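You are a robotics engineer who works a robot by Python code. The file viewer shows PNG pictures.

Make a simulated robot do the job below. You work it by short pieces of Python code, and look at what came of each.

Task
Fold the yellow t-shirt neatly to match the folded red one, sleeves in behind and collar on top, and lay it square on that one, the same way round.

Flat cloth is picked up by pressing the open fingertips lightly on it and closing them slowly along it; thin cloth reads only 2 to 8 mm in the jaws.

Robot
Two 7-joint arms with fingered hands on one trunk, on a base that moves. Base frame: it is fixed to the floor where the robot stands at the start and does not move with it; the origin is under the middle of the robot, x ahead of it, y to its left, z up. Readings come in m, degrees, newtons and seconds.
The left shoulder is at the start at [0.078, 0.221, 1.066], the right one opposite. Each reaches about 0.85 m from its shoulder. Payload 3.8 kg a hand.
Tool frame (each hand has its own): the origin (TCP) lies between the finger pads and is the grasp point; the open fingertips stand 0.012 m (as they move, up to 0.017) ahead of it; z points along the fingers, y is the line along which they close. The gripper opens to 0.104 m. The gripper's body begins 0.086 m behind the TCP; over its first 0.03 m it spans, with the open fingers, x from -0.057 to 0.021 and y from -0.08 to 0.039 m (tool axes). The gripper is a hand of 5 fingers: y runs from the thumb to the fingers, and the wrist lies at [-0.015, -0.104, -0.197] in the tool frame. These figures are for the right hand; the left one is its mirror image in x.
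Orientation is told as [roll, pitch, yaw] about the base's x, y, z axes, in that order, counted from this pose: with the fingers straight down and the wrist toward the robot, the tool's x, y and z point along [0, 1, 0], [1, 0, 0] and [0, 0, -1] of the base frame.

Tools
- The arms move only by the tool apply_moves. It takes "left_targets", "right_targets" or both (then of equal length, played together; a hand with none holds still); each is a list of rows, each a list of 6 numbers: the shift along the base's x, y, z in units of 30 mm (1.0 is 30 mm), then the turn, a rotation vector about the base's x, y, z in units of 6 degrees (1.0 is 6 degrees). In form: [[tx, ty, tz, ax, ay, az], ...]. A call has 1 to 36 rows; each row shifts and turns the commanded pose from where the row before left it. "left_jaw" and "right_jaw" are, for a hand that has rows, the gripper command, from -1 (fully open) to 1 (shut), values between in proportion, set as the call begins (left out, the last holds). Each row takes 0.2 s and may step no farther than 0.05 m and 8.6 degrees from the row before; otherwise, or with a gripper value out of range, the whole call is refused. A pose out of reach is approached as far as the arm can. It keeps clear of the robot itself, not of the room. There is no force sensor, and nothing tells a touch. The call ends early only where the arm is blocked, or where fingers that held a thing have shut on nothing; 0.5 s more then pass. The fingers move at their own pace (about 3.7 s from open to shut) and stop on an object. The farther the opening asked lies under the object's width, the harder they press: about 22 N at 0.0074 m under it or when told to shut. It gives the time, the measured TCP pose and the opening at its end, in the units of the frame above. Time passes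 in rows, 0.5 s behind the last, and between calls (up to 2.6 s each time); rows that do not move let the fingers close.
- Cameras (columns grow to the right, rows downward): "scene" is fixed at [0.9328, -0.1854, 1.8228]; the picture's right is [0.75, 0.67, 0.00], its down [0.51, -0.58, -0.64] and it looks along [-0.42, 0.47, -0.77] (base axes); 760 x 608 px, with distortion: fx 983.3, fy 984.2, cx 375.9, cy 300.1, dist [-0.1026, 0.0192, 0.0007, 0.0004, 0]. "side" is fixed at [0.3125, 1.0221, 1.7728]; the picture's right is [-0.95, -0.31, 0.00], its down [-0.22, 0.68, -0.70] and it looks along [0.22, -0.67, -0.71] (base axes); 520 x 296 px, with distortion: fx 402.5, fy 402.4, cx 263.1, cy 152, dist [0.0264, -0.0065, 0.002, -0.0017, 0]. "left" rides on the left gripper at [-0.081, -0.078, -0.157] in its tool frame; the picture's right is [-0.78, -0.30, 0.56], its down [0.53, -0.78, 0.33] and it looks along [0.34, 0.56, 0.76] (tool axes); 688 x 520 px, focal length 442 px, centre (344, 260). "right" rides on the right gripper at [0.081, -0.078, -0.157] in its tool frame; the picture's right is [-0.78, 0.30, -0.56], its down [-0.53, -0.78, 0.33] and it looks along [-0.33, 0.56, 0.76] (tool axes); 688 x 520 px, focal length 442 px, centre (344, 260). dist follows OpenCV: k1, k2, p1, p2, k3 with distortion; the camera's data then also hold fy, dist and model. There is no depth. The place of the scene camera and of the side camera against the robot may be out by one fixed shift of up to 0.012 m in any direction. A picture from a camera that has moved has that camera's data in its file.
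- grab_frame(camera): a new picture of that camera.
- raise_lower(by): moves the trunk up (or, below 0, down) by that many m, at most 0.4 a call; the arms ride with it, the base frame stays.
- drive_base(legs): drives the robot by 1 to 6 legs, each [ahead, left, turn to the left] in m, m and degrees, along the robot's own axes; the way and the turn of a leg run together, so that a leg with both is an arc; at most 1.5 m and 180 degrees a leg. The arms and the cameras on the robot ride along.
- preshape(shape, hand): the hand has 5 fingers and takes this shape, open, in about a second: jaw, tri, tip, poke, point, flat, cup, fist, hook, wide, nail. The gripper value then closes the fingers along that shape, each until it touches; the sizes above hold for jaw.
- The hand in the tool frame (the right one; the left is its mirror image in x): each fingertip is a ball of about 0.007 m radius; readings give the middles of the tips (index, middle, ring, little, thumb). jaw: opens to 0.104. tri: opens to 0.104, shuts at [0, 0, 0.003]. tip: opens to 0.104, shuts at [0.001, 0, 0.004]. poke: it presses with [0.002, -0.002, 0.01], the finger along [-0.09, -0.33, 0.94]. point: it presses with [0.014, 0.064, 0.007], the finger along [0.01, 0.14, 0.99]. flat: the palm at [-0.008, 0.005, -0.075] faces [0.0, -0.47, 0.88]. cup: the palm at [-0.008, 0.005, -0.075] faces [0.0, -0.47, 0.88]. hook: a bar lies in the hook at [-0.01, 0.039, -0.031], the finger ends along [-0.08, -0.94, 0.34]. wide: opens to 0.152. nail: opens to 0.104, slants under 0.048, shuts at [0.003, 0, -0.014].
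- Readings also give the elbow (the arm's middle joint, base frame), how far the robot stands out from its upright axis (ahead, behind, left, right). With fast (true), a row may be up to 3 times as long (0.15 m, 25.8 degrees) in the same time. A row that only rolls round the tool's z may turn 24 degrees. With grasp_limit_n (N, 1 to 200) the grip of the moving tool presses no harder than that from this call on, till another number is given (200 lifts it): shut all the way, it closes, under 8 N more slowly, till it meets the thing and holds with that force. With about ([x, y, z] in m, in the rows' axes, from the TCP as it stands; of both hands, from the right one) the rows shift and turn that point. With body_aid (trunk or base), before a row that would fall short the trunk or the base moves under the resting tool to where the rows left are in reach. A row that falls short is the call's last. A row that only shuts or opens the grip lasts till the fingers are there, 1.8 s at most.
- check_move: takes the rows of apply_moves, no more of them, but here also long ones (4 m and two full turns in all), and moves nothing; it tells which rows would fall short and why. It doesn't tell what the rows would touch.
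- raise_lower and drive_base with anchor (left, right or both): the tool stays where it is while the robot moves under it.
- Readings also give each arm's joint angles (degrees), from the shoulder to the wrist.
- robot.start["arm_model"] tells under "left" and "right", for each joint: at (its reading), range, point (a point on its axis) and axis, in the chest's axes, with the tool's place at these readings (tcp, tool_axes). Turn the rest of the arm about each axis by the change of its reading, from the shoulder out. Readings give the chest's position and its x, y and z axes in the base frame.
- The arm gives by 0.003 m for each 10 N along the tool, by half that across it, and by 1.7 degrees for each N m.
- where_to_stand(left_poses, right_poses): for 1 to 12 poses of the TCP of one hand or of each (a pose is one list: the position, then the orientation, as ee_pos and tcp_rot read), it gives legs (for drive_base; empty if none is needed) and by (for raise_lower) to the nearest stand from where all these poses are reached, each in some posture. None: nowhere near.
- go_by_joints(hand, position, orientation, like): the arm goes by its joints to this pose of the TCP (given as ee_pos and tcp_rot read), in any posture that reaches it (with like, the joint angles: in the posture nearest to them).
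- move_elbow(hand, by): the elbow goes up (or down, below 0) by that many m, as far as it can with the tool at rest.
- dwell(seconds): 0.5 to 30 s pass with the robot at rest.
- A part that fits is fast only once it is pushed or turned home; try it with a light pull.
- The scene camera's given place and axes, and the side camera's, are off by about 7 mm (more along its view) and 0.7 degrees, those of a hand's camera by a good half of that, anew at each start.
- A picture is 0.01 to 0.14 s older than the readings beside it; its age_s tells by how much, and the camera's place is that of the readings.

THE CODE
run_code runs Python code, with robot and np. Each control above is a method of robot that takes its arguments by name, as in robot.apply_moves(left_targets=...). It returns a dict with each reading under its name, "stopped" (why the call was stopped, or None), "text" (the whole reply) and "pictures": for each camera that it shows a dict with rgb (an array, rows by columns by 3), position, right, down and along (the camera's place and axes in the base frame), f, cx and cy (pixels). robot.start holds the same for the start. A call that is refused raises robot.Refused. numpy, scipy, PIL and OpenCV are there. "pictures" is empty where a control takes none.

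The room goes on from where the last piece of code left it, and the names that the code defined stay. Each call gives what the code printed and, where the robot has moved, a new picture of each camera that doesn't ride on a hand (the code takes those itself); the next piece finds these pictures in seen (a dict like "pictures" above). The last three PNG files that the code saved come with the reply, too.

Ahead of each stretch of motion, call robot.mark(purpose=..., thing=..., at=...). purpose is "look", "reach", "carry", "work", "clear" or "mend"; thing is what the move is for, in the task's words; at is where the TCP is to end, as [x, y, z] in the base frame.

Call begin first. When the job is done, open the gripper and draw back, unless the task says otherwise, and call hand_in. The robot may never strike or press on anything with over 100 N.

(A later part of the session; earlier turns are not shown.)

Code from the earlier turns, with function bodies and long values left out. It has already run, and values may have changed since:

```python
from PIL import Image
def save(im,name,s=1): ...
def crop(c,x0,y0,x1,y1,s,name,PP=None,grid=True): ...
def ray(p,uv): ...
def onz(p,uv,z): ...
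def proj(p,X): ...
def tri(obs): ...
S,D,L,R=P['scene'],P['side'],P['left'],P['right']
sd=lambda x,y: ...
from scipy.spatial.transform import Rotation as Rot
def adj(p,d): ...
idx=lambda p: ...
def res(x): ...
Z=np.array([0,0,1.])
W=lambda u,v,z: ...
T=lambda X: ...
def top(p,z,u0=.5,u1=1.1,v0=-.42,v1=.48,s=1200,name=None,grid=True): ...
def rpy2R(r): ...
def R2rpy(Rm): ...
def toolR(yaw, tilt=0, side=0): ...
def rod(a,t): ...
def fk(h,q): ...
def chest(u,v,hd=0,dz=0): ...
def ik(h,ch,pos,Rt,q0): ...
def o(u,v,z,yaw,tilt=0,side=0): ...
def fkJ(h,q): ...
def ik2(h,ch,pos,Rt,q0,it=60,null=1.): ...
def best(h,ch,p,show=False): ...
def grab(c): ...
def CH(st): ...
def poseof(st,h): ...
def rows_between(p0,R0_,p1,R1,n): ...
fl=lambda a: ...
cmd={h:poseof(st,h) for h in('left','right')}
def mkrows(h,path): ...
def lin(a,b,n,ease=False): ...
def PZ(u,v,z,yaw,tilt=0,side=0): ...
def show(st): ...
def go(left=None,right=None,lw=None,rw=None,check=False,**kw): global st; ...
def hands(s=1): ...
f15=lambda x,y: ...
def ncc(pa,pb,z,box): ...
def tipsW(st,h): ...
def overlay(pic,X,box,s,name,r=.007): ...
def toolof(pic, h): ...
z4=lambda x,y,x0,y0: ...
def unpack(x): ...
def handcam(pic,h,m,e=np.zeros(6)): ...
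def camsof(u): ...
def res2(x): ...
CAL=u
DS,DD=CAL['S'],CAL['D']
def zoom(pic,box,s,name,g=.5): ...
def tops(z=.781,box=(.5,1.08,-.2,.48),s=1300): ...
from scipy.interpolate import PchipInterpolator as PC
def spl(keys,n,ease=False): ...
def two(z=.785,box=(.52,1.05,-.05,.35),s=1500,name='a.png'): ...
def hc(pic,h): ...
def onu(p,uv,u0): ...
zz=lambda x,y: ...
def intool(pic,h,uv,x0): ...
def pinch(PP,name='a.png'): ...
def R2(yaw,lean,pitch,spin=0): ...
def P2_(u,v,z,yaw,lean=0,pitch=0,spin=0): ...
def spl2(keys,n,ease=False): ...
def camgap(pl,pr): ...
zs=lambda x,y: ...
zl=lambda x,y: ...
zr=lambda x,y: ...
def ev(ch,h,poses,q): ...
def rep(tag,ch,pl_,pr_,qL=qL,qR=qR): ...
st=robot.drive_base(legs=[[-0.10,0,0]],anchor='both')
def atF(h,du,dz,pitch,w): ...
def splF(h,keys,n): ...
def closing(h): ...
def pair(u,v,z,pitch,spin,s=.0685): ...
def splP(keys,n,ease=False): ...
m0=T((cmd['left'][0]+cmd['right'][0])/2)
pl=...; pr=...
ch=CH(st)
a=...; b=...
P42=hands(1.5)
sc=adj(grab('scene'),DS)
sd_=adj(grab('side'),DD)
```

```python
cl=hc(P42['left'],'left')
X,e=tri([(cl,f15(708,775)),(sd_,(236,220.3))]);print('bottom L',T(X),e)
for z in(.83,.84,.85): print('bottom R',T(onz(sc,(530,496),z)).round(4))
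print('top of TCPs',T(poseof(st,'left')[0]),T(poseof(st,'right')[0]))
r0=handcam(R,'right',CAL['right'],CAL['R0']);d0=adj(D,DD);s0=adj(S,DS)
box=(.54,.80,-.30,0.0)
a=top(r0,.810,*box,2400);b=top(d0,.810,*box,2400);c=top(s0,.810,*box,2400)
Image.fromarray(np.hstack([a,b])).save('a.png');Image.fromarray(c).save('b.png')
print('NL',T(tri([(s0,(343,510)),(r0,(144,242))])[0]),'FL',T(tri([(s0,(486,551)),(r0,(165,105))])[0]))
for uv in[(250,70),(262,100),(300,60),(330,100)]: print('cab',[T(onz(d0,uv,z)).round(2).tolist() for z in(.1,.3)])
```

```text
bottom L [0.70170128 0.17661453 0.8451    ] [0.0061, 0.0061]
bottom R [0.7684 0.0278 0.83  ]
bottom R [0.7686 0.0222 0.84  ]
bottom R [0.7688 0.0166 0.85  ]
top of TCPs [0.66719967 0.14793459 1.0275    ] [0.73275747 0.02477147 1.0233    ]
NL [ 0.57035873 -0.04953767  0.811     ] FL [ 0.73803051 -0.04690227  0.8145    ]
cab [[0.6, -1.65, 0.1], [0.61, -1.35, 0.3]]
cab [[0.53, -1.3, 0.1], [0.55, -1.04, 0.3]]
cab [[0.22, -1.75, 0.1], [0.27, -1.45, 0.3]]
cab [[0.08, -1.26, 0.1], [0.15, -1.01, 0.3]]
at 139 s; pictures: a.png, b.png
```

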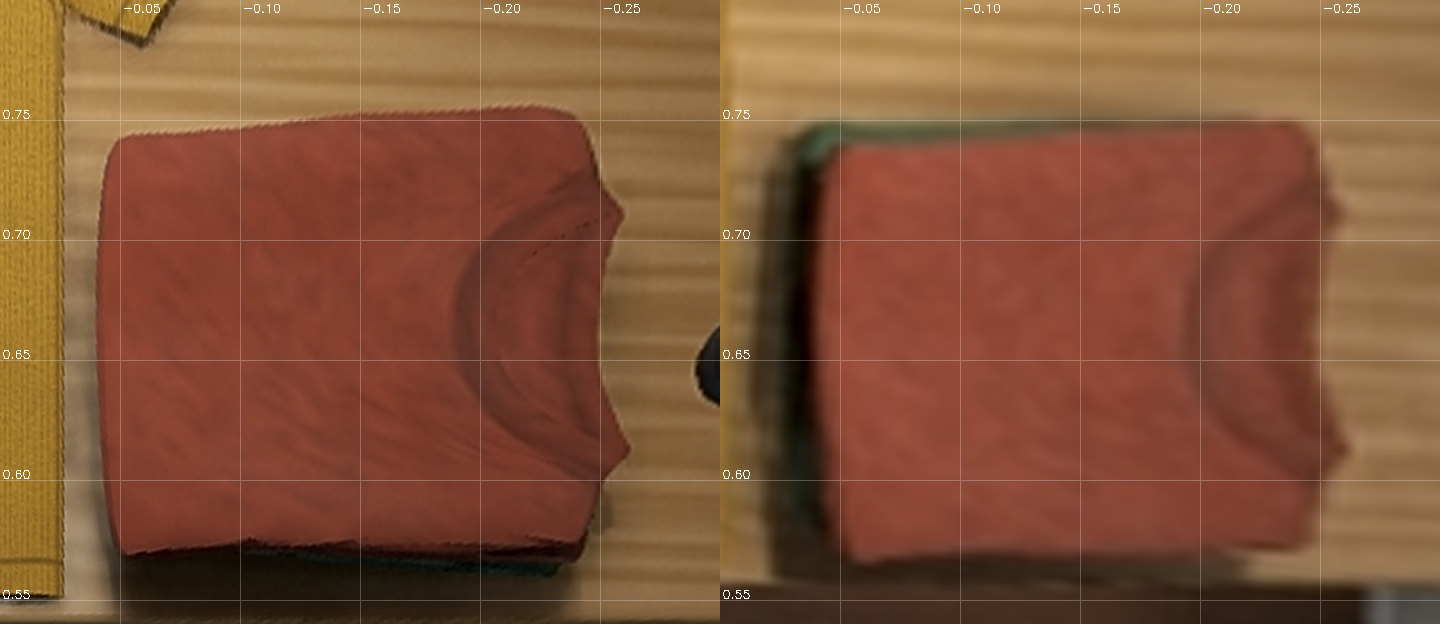

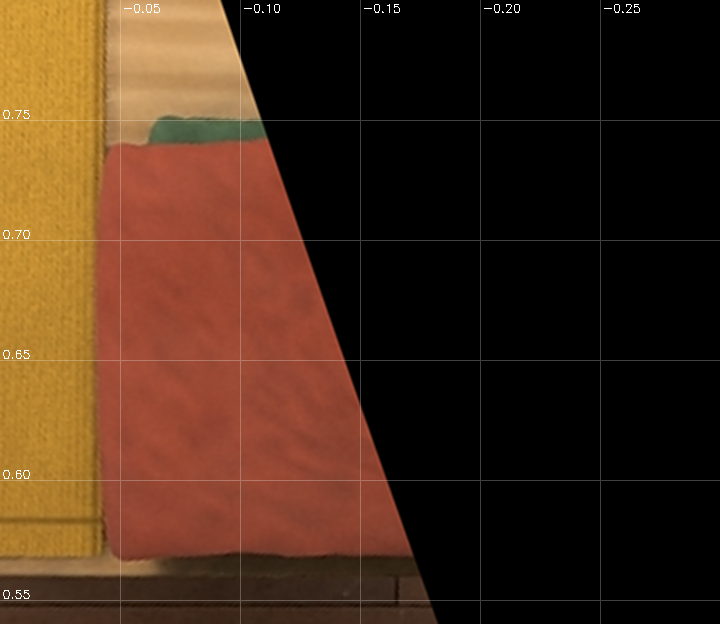

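```python
x,y,hd=st['robot x, y, heading'];b0=np.array([x,y,0.]);mid=(poseof(st,'left')[0]+poseof(st,'right')[0])/2
turn=61.5;Rt=Rot.from_euler('z',turn,degrees=True).as_matrix()
tgt=W(.658,-.068,mid[2]);b1=tgt-Rt@(mid-b0);print('stand',T(b1))
g=Rot.from_euler('z',-hd,degrees=True).as_matrix()@(b1-b0)
a=np.radians(turn);M=np.array([[np.sin(a),-(1-np.cos(a))],[1-np.cos(a),np.sin(a)]])/a
leg=np.linalg.solve(M,g[:2]);print(leg)
# clearance of base outline to the table corner along the arc
outl=np.array([[.235,0],[.23,.12],[.21,.2],[.185,.26],[.14,.31],[0,.31],[-.2,.31],[-.32,.15]]);outl=np.r_[outl,outl*[1,-1]]
mn=9;mv=9
for s in np.linspace(.01,1,40):
    aa=a*s;Ms=np.array([[np.sin(aa),-(1-np.cos(aa))],[1-np.cos(aa),np.sin(aa)]])/aa
    c=b0+Rot.from_euler('z',hd,degrees=True).as_matrix()@np.r_[Ms@(leg*s),0]
    Rr=Rot.from_euler('z',hd+turn*s,degrees=True).as_matrix()
    for p in outl:
        q=T(c+Rr@np.r_[p,0]);mn=min(mn,np.hypot(max(0,.554-q[0]),max(0,-.367-q[1])));mv=min(mv,q[1])
print('table clearance',mn,'min v',mv,'cabinet',T(onz(d0,(310,107.5),.1)))
assert mn>.06 and mv>-1.08
st=robot.drive_base(legs=[[float(leg[0]),float(leg[1]),turn]])
for h in('left','right'): cmd[h]=poseof(st,h)
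show(st);print(T(np.r_[st['robot x, y, heading'][:2],0]),st['robot x, y, heading'])
P43=hands(1.5)
```

```text
stand [ 2.84360084e-01 -6.57965387e-01 -2.22044605e-16]
[-0.18305508 -0.86212304]
table clearance 0.1499733583296197 min v -1.0110176543296454 cabinet [ 0.22782108 -1.19605342  0.1       ]
t 144.9 stopped None
left uvz [ 0.5952 -0.0845  1.0273] err mm [0. 0. 0.] rot err [0. 0. 0.] w 0.0 q [ 98.  17. -74.  95.  11. -96.  82.]
   tips [[-0.0071, 0.0053, 0.0046], [0.0086, 0.0091, 0.0074], [0.0274, 0.0005, 0.0005], [0.0434, 0.0012, -0.0116], [0.0019, -0.0105, 0.0039]]
right uvz [ 0.7346 -0.0891  1.0227] err mm [0. 0. 0.] rot err [0. 0. 0.] w 0.0073 q [106.  46. -85.  76. 121. -27. -27.]
   tips [[0.0038, 0.0152, 0.0046], [-0.0116, 0.0106, 0.0029], [-0.0268, 0.0067, -0.0001], [-0.0427, 0.0093, -0.0117], [0.0036, -0.0038, 0.0008]]
[ 0.27270534 -0.66779249  0.        ] [0.5075, -0.5126, 82.8]
at 145 s; pictures: scene, side, l.png, r.png
```

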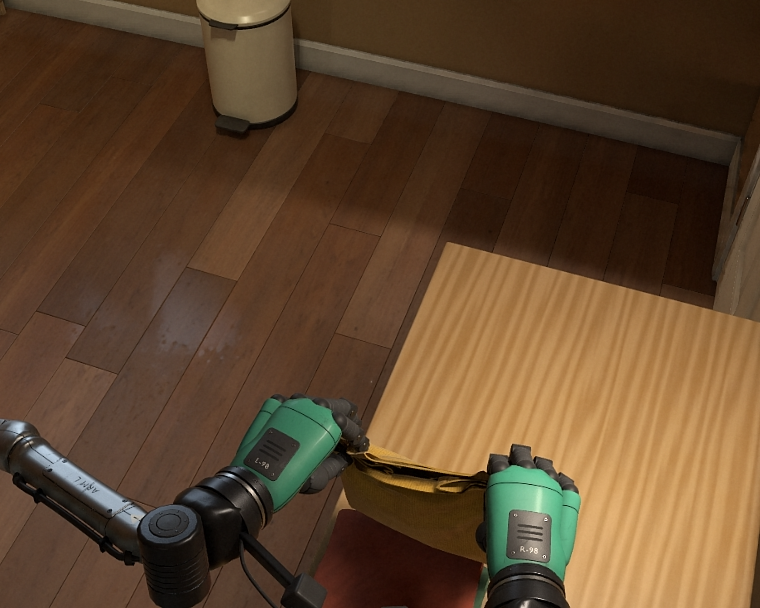

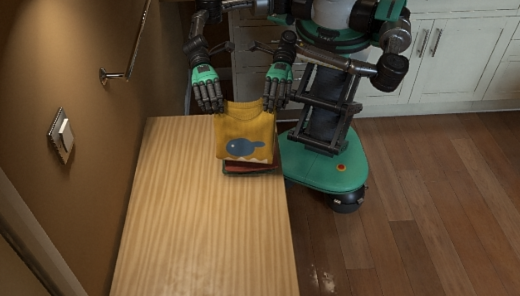

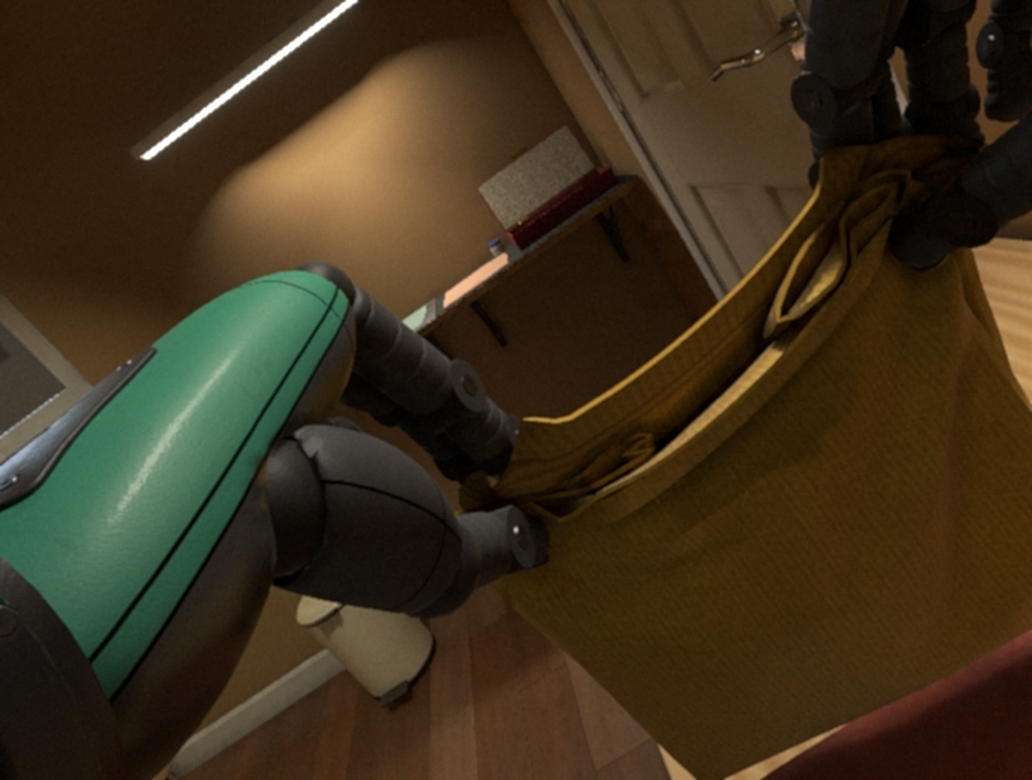

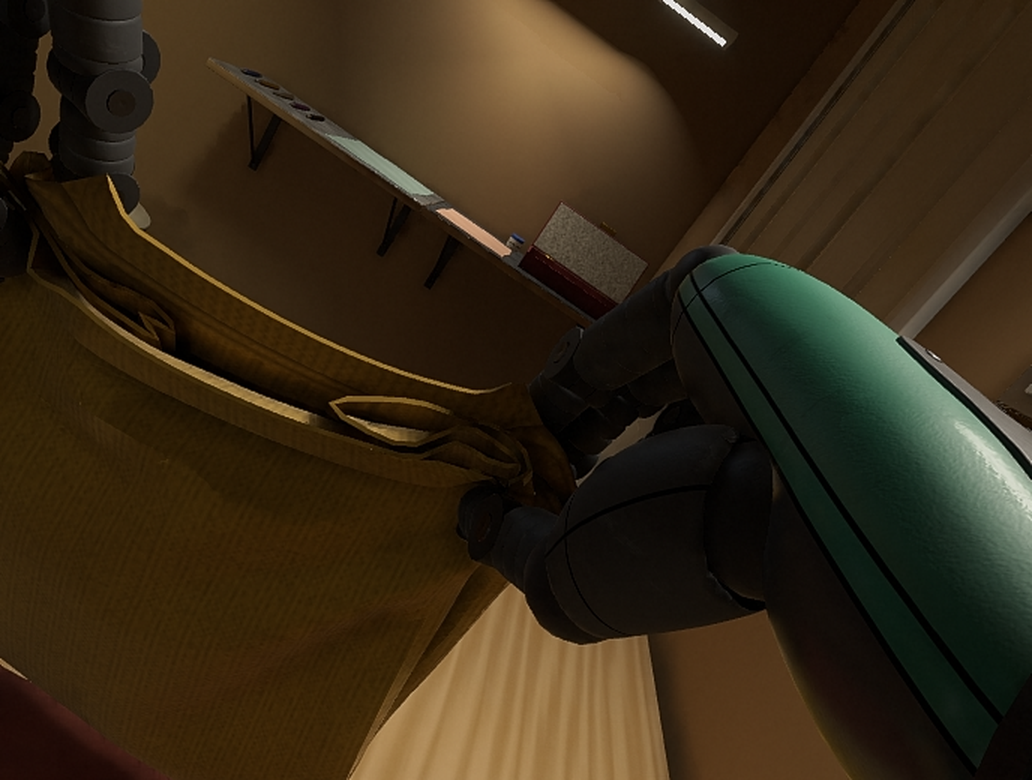

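```python
sc=adj(grab('scene'),DS);sd_=adj(grab('side'),DD)
zoom(sd_,(200,85,300,185),10,'a.png',.7)
zoom(sc,(320,420,520,608),5,'b.png',.5);
```

```text
at 145 s; pictures: a.png, b.png
```

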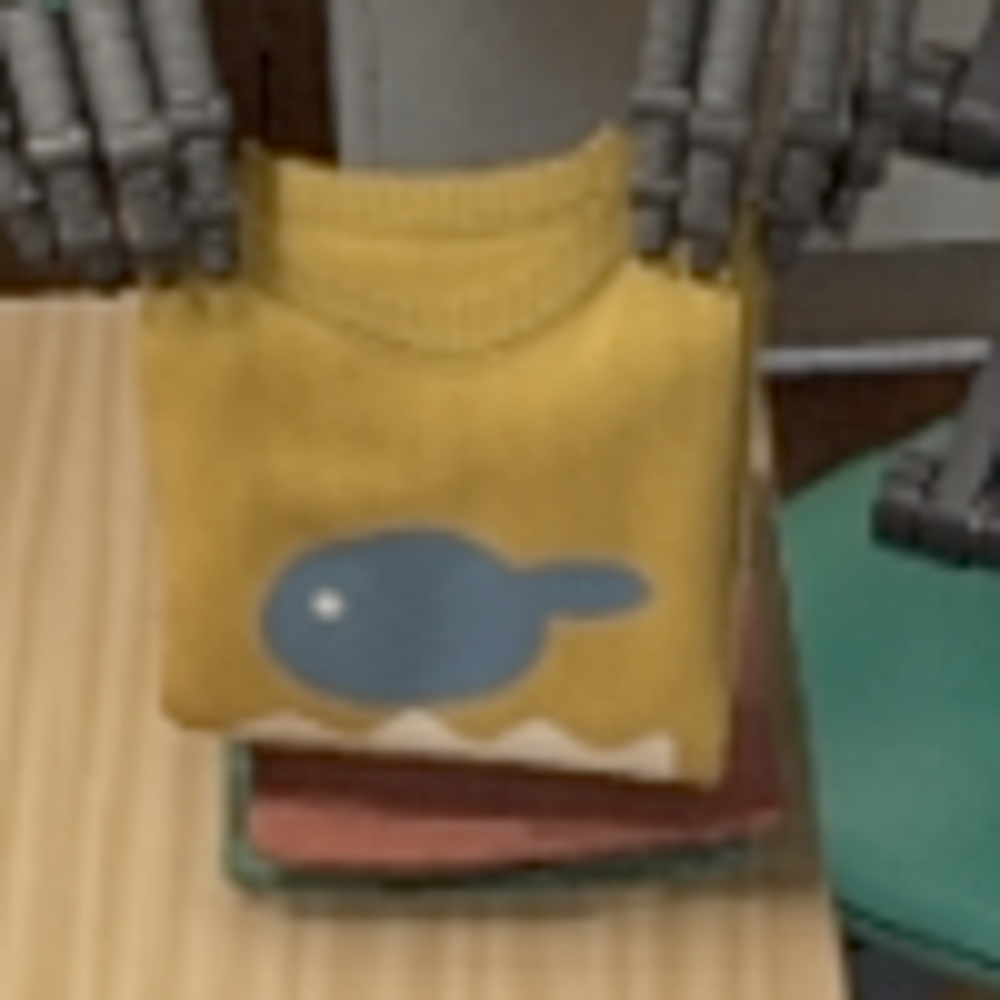

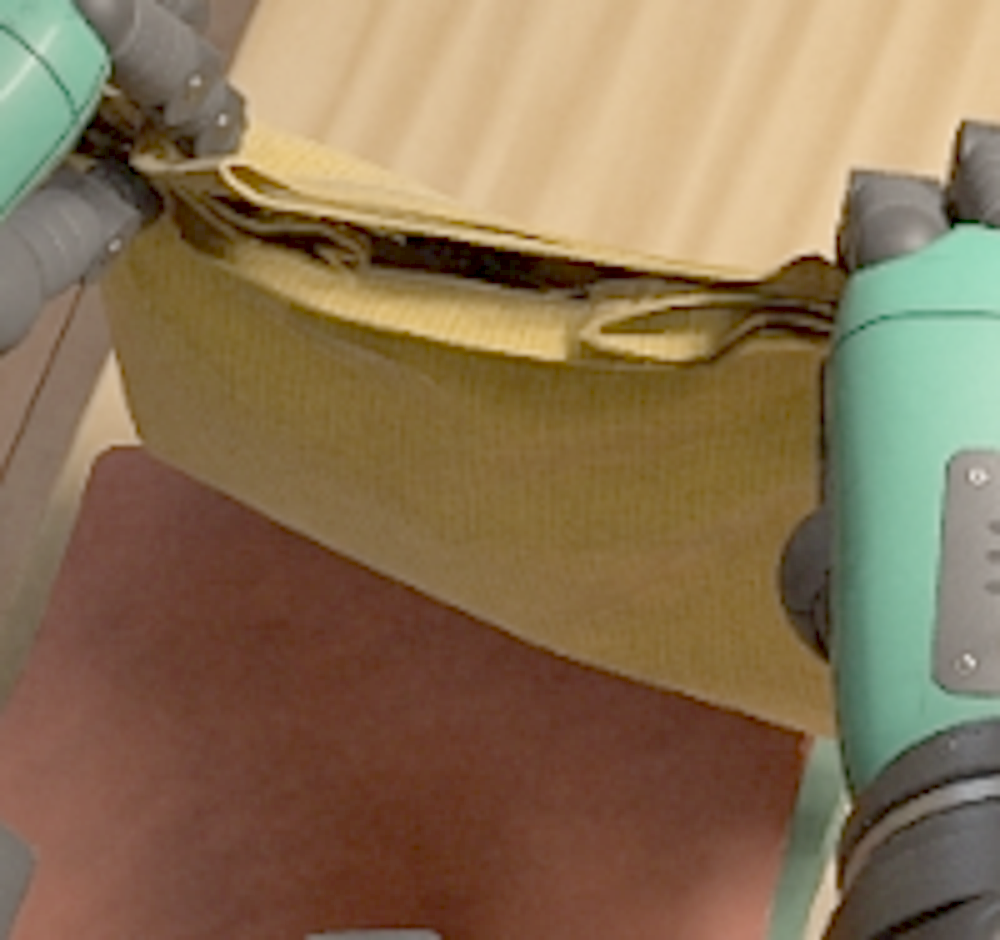

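```python
sc=adj(grab('scene'),DS); sd=adj(grab('side'),DD)
from PIL import Image
Image.fromarray(sc['rgb']).save('s.png')
Image.fromarray(sd['rgb']).resize((1040,592),Image.LANCZOS).save('d.png')
for h in ('left','right'):
    print(h, T(cmd[h][0]))
```

```text
left [ 0.59517037 -0.08449353  1.0273    ]
right [ 0.7346188 -0.0891095  1.0227   ]
at 145 s; pictures: s.png, d.png
```

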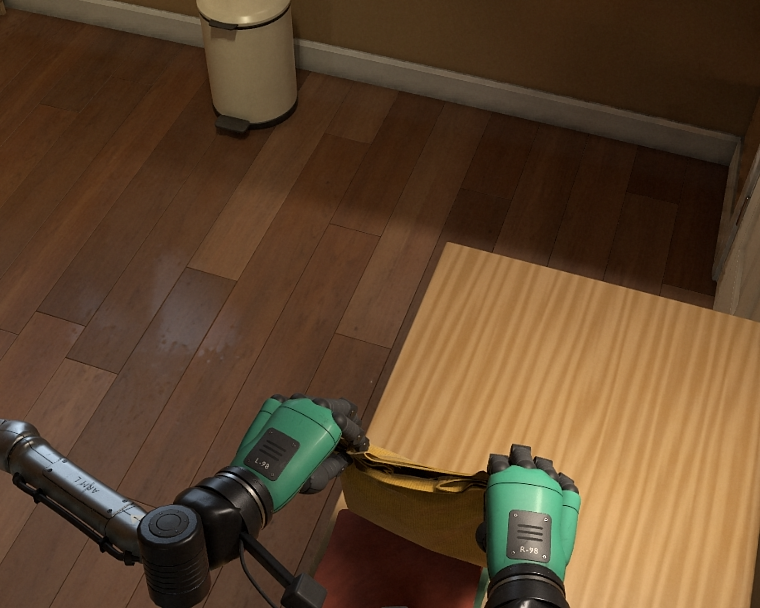

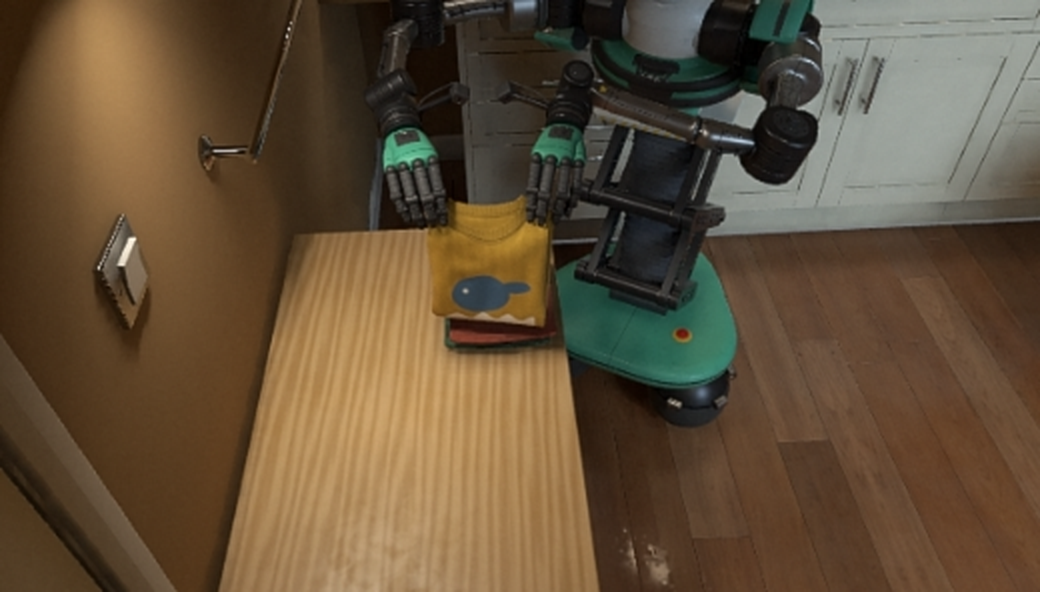

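```python
PP=hands(1.5)
zoom(sd,(200,90,300,190),9,'z.png',.7)
print(tri([(sd,(216.5,156.5)),(sc,(485,567))]), tri([(sd,(271.5,163)),(sc,(348.5,509))]))
for o in ([(sd,(216.5,156.5)),(sc,(485,567))],[(sd,(271.5,163)),(sc,(348.5,509))]):
    print(T(tri(o)[0]))
```

```text
(array([0.7257, 0.2173, 0.8438]), [0.0096, 0.0096]) (array([0.5603, 0.1749, 0.8264]), [0.0048, 0.0048])
[ 0.75361649 -0.07695434  0.8438    ]
[ 0.58458103 -0.052831    0.8264    ]
at 145 s; pictures: l.png, r.png, z.png
```

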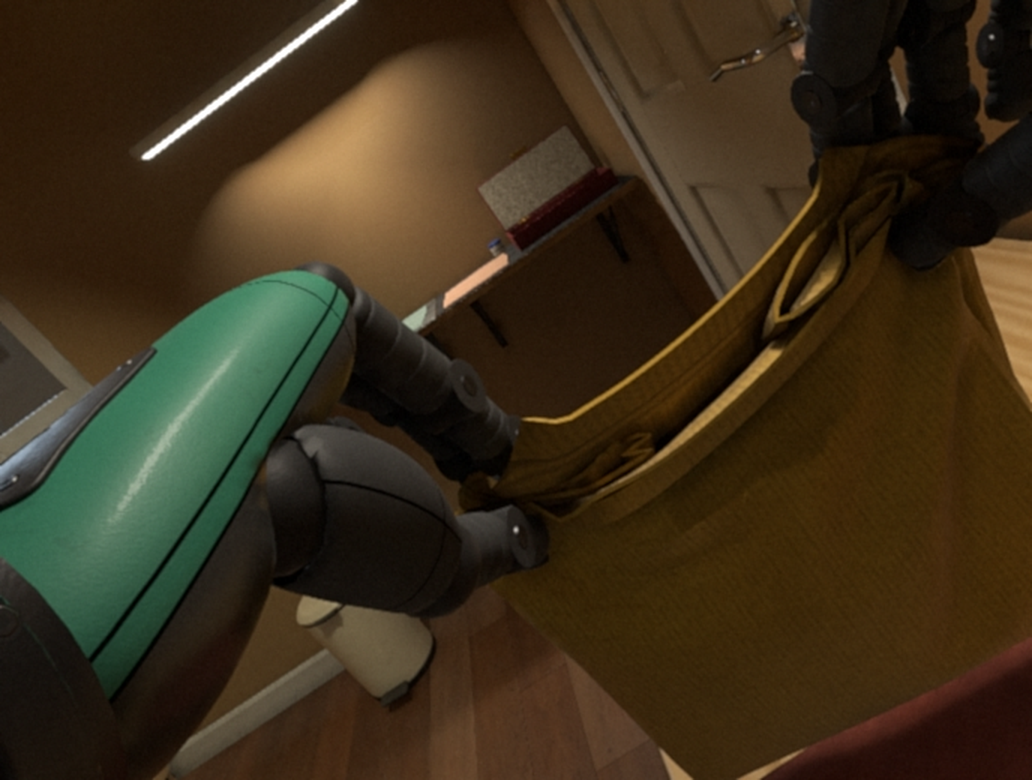

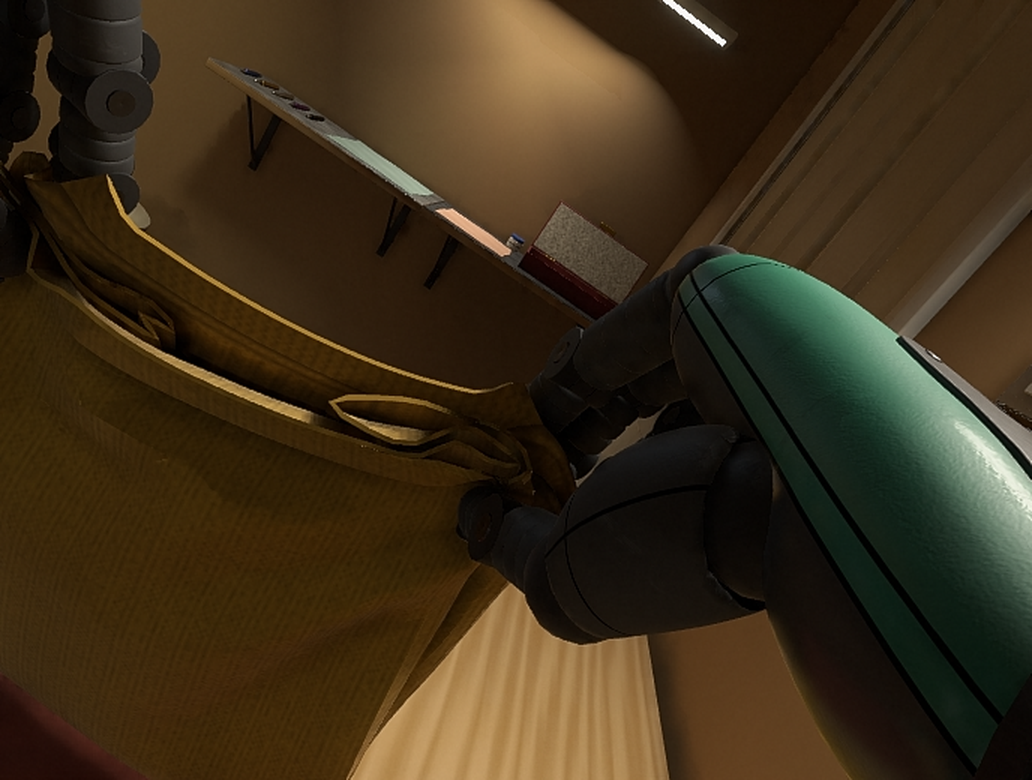

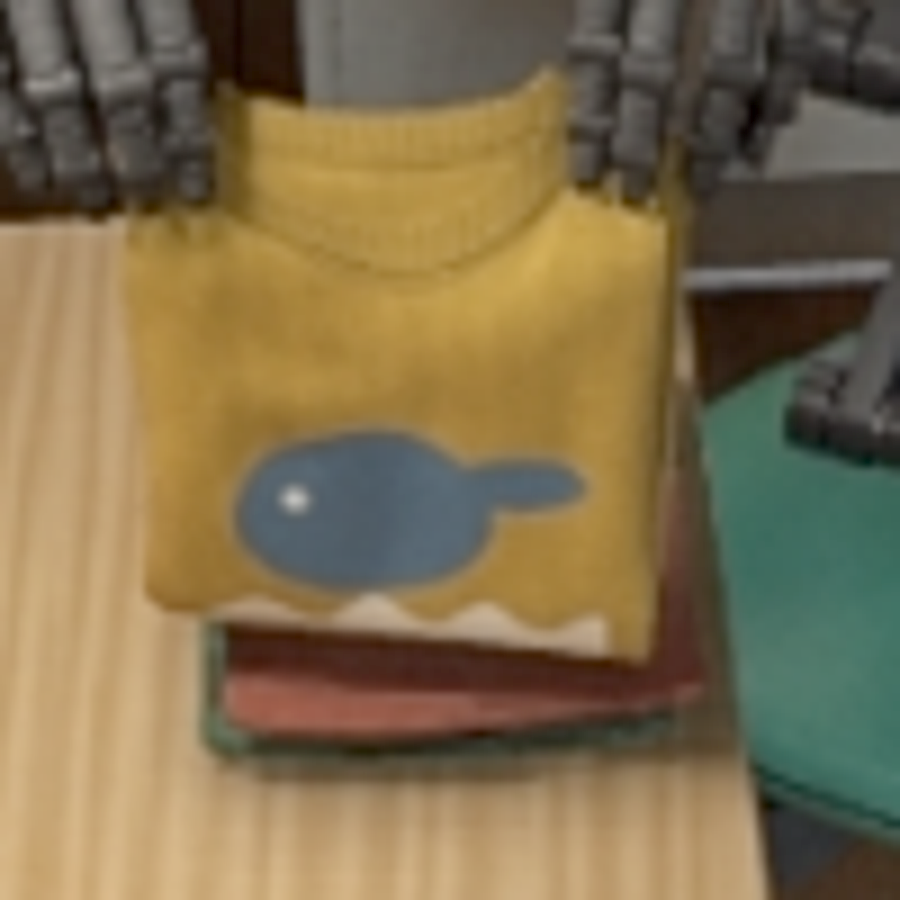

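```python
def plane(p,a,b):
    o,v1=ray(p,a);_,v2=ray(p,b);n=np.cross(v1,v2);n/=np.linalg.norm(n);return o,n
def rayplane(p,a,pl):
    o,v=ray(p,a);o2,n=pl;t=((o2-o)@n)/(v@n);return o+t*v
zoom(sc,(330,480,510,608),5,'z.png',.5)
plS=plane(sc,(348.5,509),(470,563))
for px in [(216.5,157),(222.5,158.6),(271.5,163.3)]:
    print('side on scene plane',T(rayplane(sd,px,plS)).round(4))
L=hc(PP['left'],'left');Rr=hc(PP['right'],'right')
plL=plane(L,f15((810,752)),f15((1030,640)))
plR=plane(Rr,f15((2,673)),f15((135,778)))
for px in [(216.5,157),(222.5,158.6),(271.5,163.3)]:
    print('side on left plane',T(rayplane(sd,px,plL)).round(4),' right plane',T(rayplane(sd,px,plR)).round(4))
# red corners in side view
for px in [(225,167),(226,170),(278,166.5)]:
    print('red',T(onz(sd,px,.81)).round(4))
```

```text
side on scene plane [ 0.7638 -0.0801  0.8374]
side on scene plane [ 0.745  -0.0758  0.833 ]
side on scene plane [ 0.5892 -0.0528  0.8238]
Traceback (most recent call last):
  File "code78", line 10, in <module>
    plL=plane(L,f15((810,752)),f15((1030,640)))
                ~~~^^^^^^^^^^^
TypeError: <lambda>() missing 1 required positional argument: 'y'
at 145 s; pictures: z.png
```

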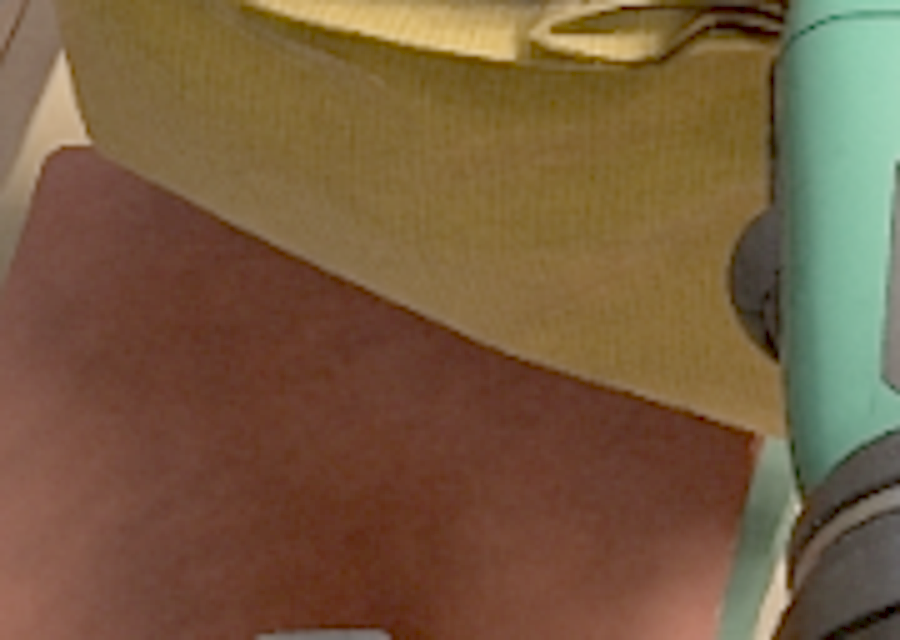

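```python
plL=plane(L,f15(810,752),f15(1030,640))
plR=plane(Rr,f15(2,673),f15(135,778))
for px in [(216.5,157),(222.5,158.6),(245,161),(271.5,163.3)]:
    print('side on left plane',T(rayplane(sd,px,plL)).round(4),' right plane',T(rayplane(sd,px,plR)).round(4))
for px in [(225,167),(226,170),(240,171.6),(278,166.5)]:
    print('red',T(onz(sd,px,.81)).round(4))
for px in [(339,511),(348,509),(481,568),(474,607)]:
    print('red scene',T(onz(sc,px,.811)).round(4))
for px in [(348.5,509),(390,531),(430,549),(485,567)]:
    print('yellow scene',[T(onz(sc,px,z)).round(4) for z in (.825,.84)])
print('left cam corner',[T(onz(L,f15(700,782),z)).round(4) for z in (.825,.84)])
```

```text
side on left plane [ 0.7629 -0.0707  0.8471]  right plane [ 0.7641 -0.0831  0.8342]
side on left plane [ 0.7443 -0.0663  0.8429]  right plane [ 0.7451 -0.078   0.8307]
side on left plane [ 0.6735 -0.057   0.8364]  right plane [ 0.6735 -0.0651  0.8278]
side on left plane [ 0.5898 -0.047   0.8301]  right plane [ 0.5894 -0.051   0.8258]
red [ 0.7386 -0.0599  0.81  ]
red [ 0.7354 -0.0467  0.81  ]
red [ 0.6911 -0.0367  0.81  ]
red [ 0.5682 -0.0501  0.81  ]
red scene [ 0.5671 -0.0514  0.811 ]
red scene [ 0.5759 -0.0456  0.811 ]
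red scene [ 0.7388 -0.0653  0.811 ]
red scene [ 0.7439 -0.1108  0.811 ]
yellow scene [array([ 0.5794, -0.0521,  0.825 ]), array([ 0.5825, -0.0593,  0.84  ])]
yellow scene [array([ 0.6322, -0.0624,  0.825 ]), array([ 0.6345, -0.0694,  0.84  ])]
yellow scene [array([ 0.6806, -0.0684,  0.825 ]), array([ 0.6822, -0.0753,  0.84  ])]
yellow scene [array([ 0.7432, -0.0692,  0.825 ]), array([ 0.7439, -0.0761,  0.84  ])]
left cam corner [array([ 0.575, -0.031,  0.825]), array([ 0.5779, -0.0429,  0.84  ])]
at 145 s; pictures: none, as the robot has not moved
```

```python
keys=[(.665,-.087,1.025,35,90,.07),(.651,-.069,1.017,35,95,.07),(.649,-.069,.995,37,96,.07),(.651,-.097,.962,41,95.5,.07),(.654,-.135,.925,46,94.5,.07)]
pl,pr=splP(keys,14)
go(pl,pr,check=True)
print([T(p).round(3) for p,_ in pl])
```

```text
every row is in reach
left fingertips at the last pose, as now bent (base frame): [[0.598, 0.104, 0.929], [0.582, 0.104, 0.929], [0.566, 0.089, 0.927], [0.552, 0.078, 0.935], [0.592, 0.091, 0.917]]
right fingertips at the last pose, as now bent (base frame): [[0.708, 0.162, 0.931], [0.722, 0.169, 0.929], [0.737, 0.176, 0.928], [0.754, 0.181, 0.937], [0.718, 0.15, 0.92]]
[array([ 0.589, -0.079,  1.026]), array([ 0.585, -0.075,  1.024]), array([ 0.582, -0.073,  1.021]), array([ 0.581, -0.073,  1.017]), array([ 0.58 , -0.073,  1.012]), array([ 0.579, -0.074,  1.005]), array([ 0.579, -0.074,  0.997]), array([ 0.579, -0.077,  0.989]), array([ 0.58 , -0.086,  0.979]), array([ 0.581, -0.096,  0.969]), array([ 0.581, -0.106,  0.959]), array([ 0.582, -0.116,  0.949]), array([ 0.583, -0.126,  0.938]), array([ 0.584, -0.138,  0.927])]
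at 145 s; pictures: scene, side
```

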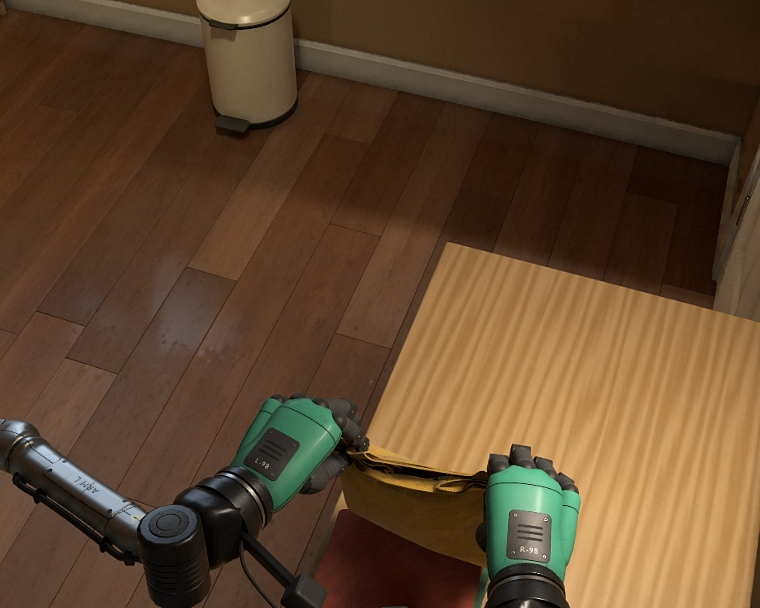

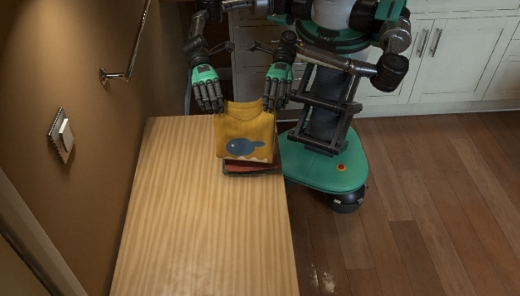

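```python
robot.mark(purpose="carry",thing="folded yellow t-shirt onto the red one",at=[float(x) for x in W(.658,-.23,.834)])
keys=[(.665,-.087,1.025,35,90,.07),(.652,-.073,1.017,35,95,.07),(.650,-.073,.996,37,96,.07),(.652,-.099,.964,41,95.5,.07),(.654,-.137,.928,46,94.5,.07)]
pl,pr=splP(keys,14)
go(pl,pr)
PP=hands(1.5)
sc,sd=two(.82,(.5,.82,-.3,.04),1800)
zoom(sd,(200,100,300,190),9,'z.png',.7)
```

```text
t 148.7 stopped None
left uvz [ 0.5844 -0.1412  0.931 ] err mm [ 0.3 -1.2  0.8] rot err [0.1 0.1 0.1] w 0.0 q [  90.   13.  -90.  101.   -8. -108.   95.]
   tips [[-0.0071, 0.0053, 0.0046], [0.0094, 0.0089, 0.0073], [0.0274, 0.0005, 0.0005], [0.0434, 0.0012, -0.0116], [0.003, -0.0108, 0.004]]
right uvz [ 0.7249 -0.1354  0.9264] err mm [ 0.9 -1.4  0.6] rot err [-0.1 -0.  -0.4] w 0.0071 q [ 73.  53. -61.  87. 138. -21. -64.]
   tips [[0.0081, 0.0143, 0.0051], [-0.0113, 0.0101, 0.0024], [-0.0276, 0.0065, 0.0003], [-0.044, 0.0079, -0.0116], [0.0047, -0.0034, 0.0001]]
at 149 s; pictures: scene, side, r.png, a.png, z.png
```

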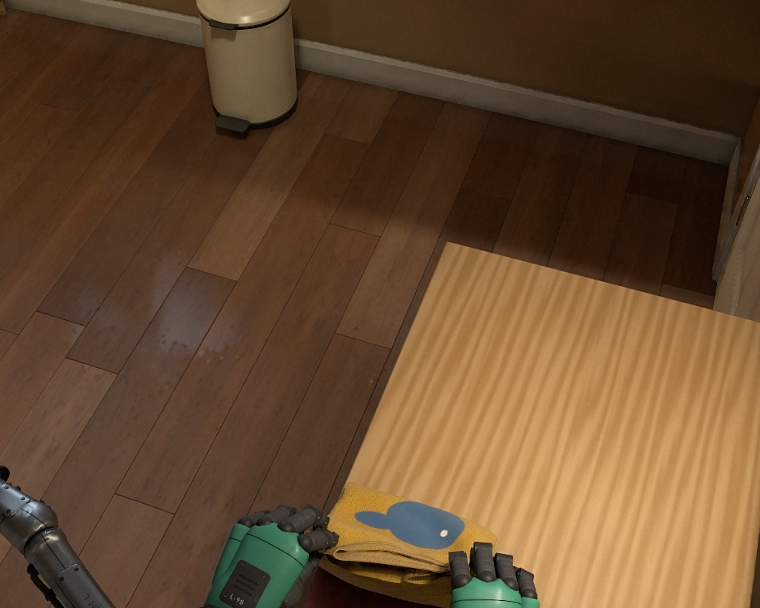

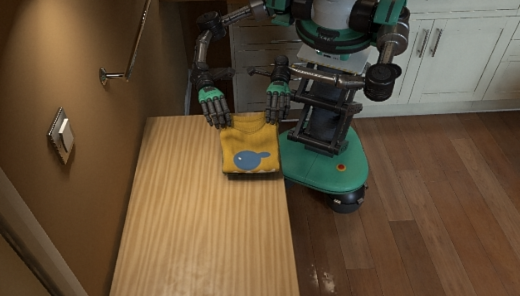

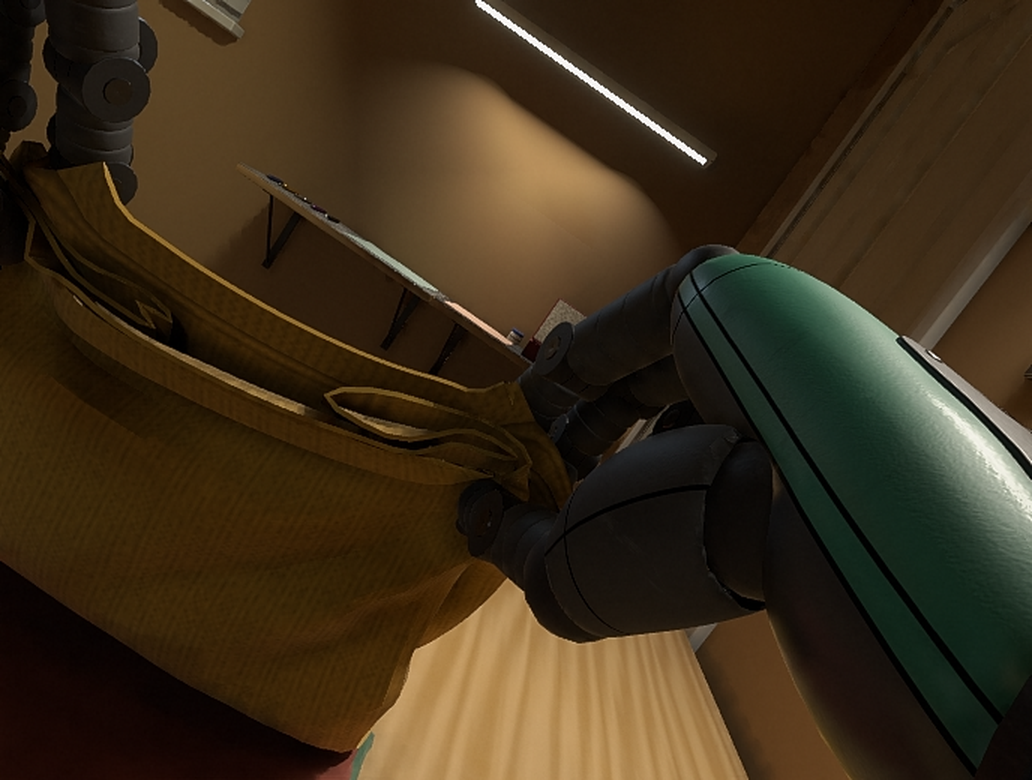

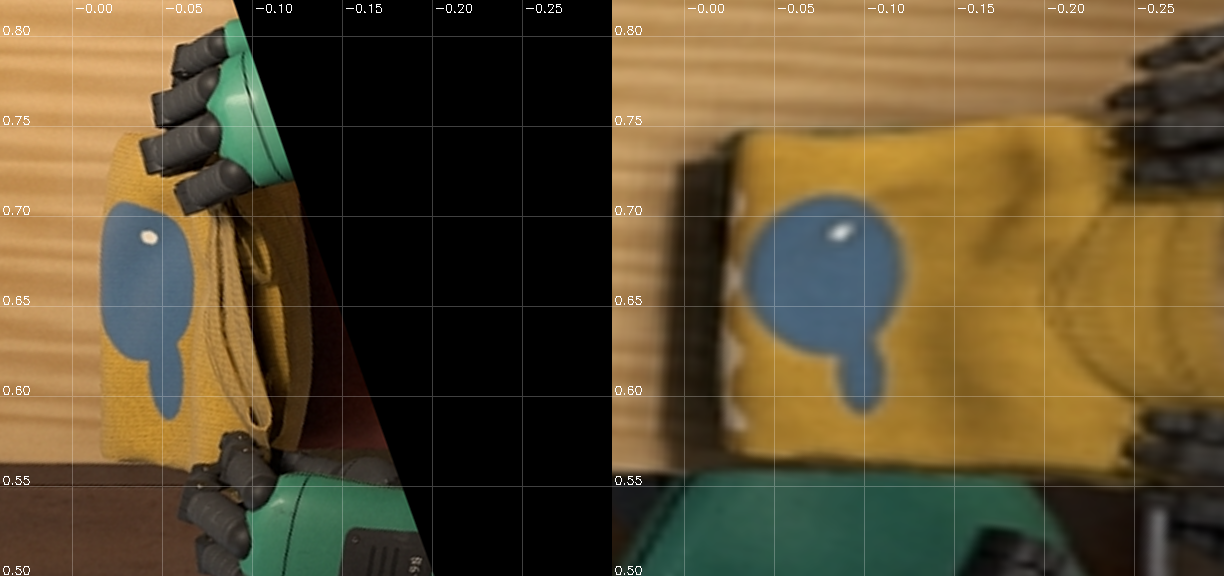

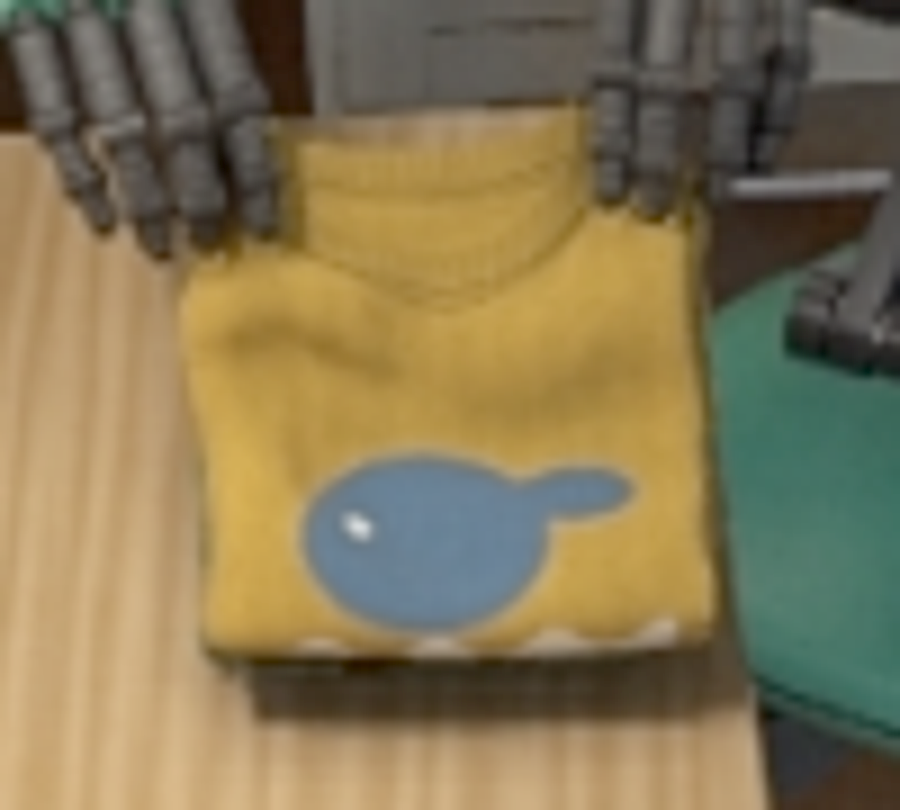

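```python
keys=[(.654,-.137,.928,46,94.5,.07),(.656,-.178,.890,51,94,.07),(.658,-.212,.858,56,93.5,.07),(.659,-.225,.839,58,93,.07)]
pl,pr=splP(keys,11)
k=robot.check_move(left_targets=mkrows('left',pl),right_targets=mkrows('right',pr))['text'];print(k)
if k.startswith('every row'):
    go(pl,pr)
    PP=hands(1.5)
    sc,sd=two(.825,(.5,.82,-.3,.04),1800)
```

```text
every row is in reach
left fingertips at the last pose, as now bent (base frame): [[0.637, 0.024, 0.843], [0.62, 0.024, 0.846], [0.604, 0.01, 0.842], [0.591, -0.002, 0.849], [0.629, 0.013, 0.83]]
right fingertips at the last pose, as now bent (base frame): [[0.746, 0.075, 0.847], [0.763, 0.084, 0.844], [0.778, 0.091, 0.843], [0.796, 0.094, 0.851], [0.757, 0.067, 0.835]]
t 151.8 stopped None
left uvz [ 0.59   -0.2272  0.8421] err mm [ 1.  -1.   0.9] rot err [-0.  -0.2  0.1] w 0.0 q [  72.    4.  -98.   94.  -36. -114.   94.]
   tips [[-0.007, 0.0055, 0.0047], [0.0094, 0.0089, 0.0073], [0.0274, 0.0005, 0.0005], [0.0434, 0.0012, -0.0116], [0.0025, -0.0097, 0.0044]]
right uvz [ 0.7291 -0.2248  0.8371] err mm [ 0.  -1.   0.3] rot err [ 0.1 -0.   0.3] w 0.007 q [ 24.  43. -16.  94. 141. -33. -95.]
   tips [[0.0064, 0.0151, 0.0048], [-0.0113, 0.0101, 0.0024], [-0.0276, 0.0065, 0.0003], [-0.044, 0.0079, -0.0116], [0.0044, -0.0026, -0.0002]]
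at 153 s; pictures: scene, side, l.png, r.png, a.png
```

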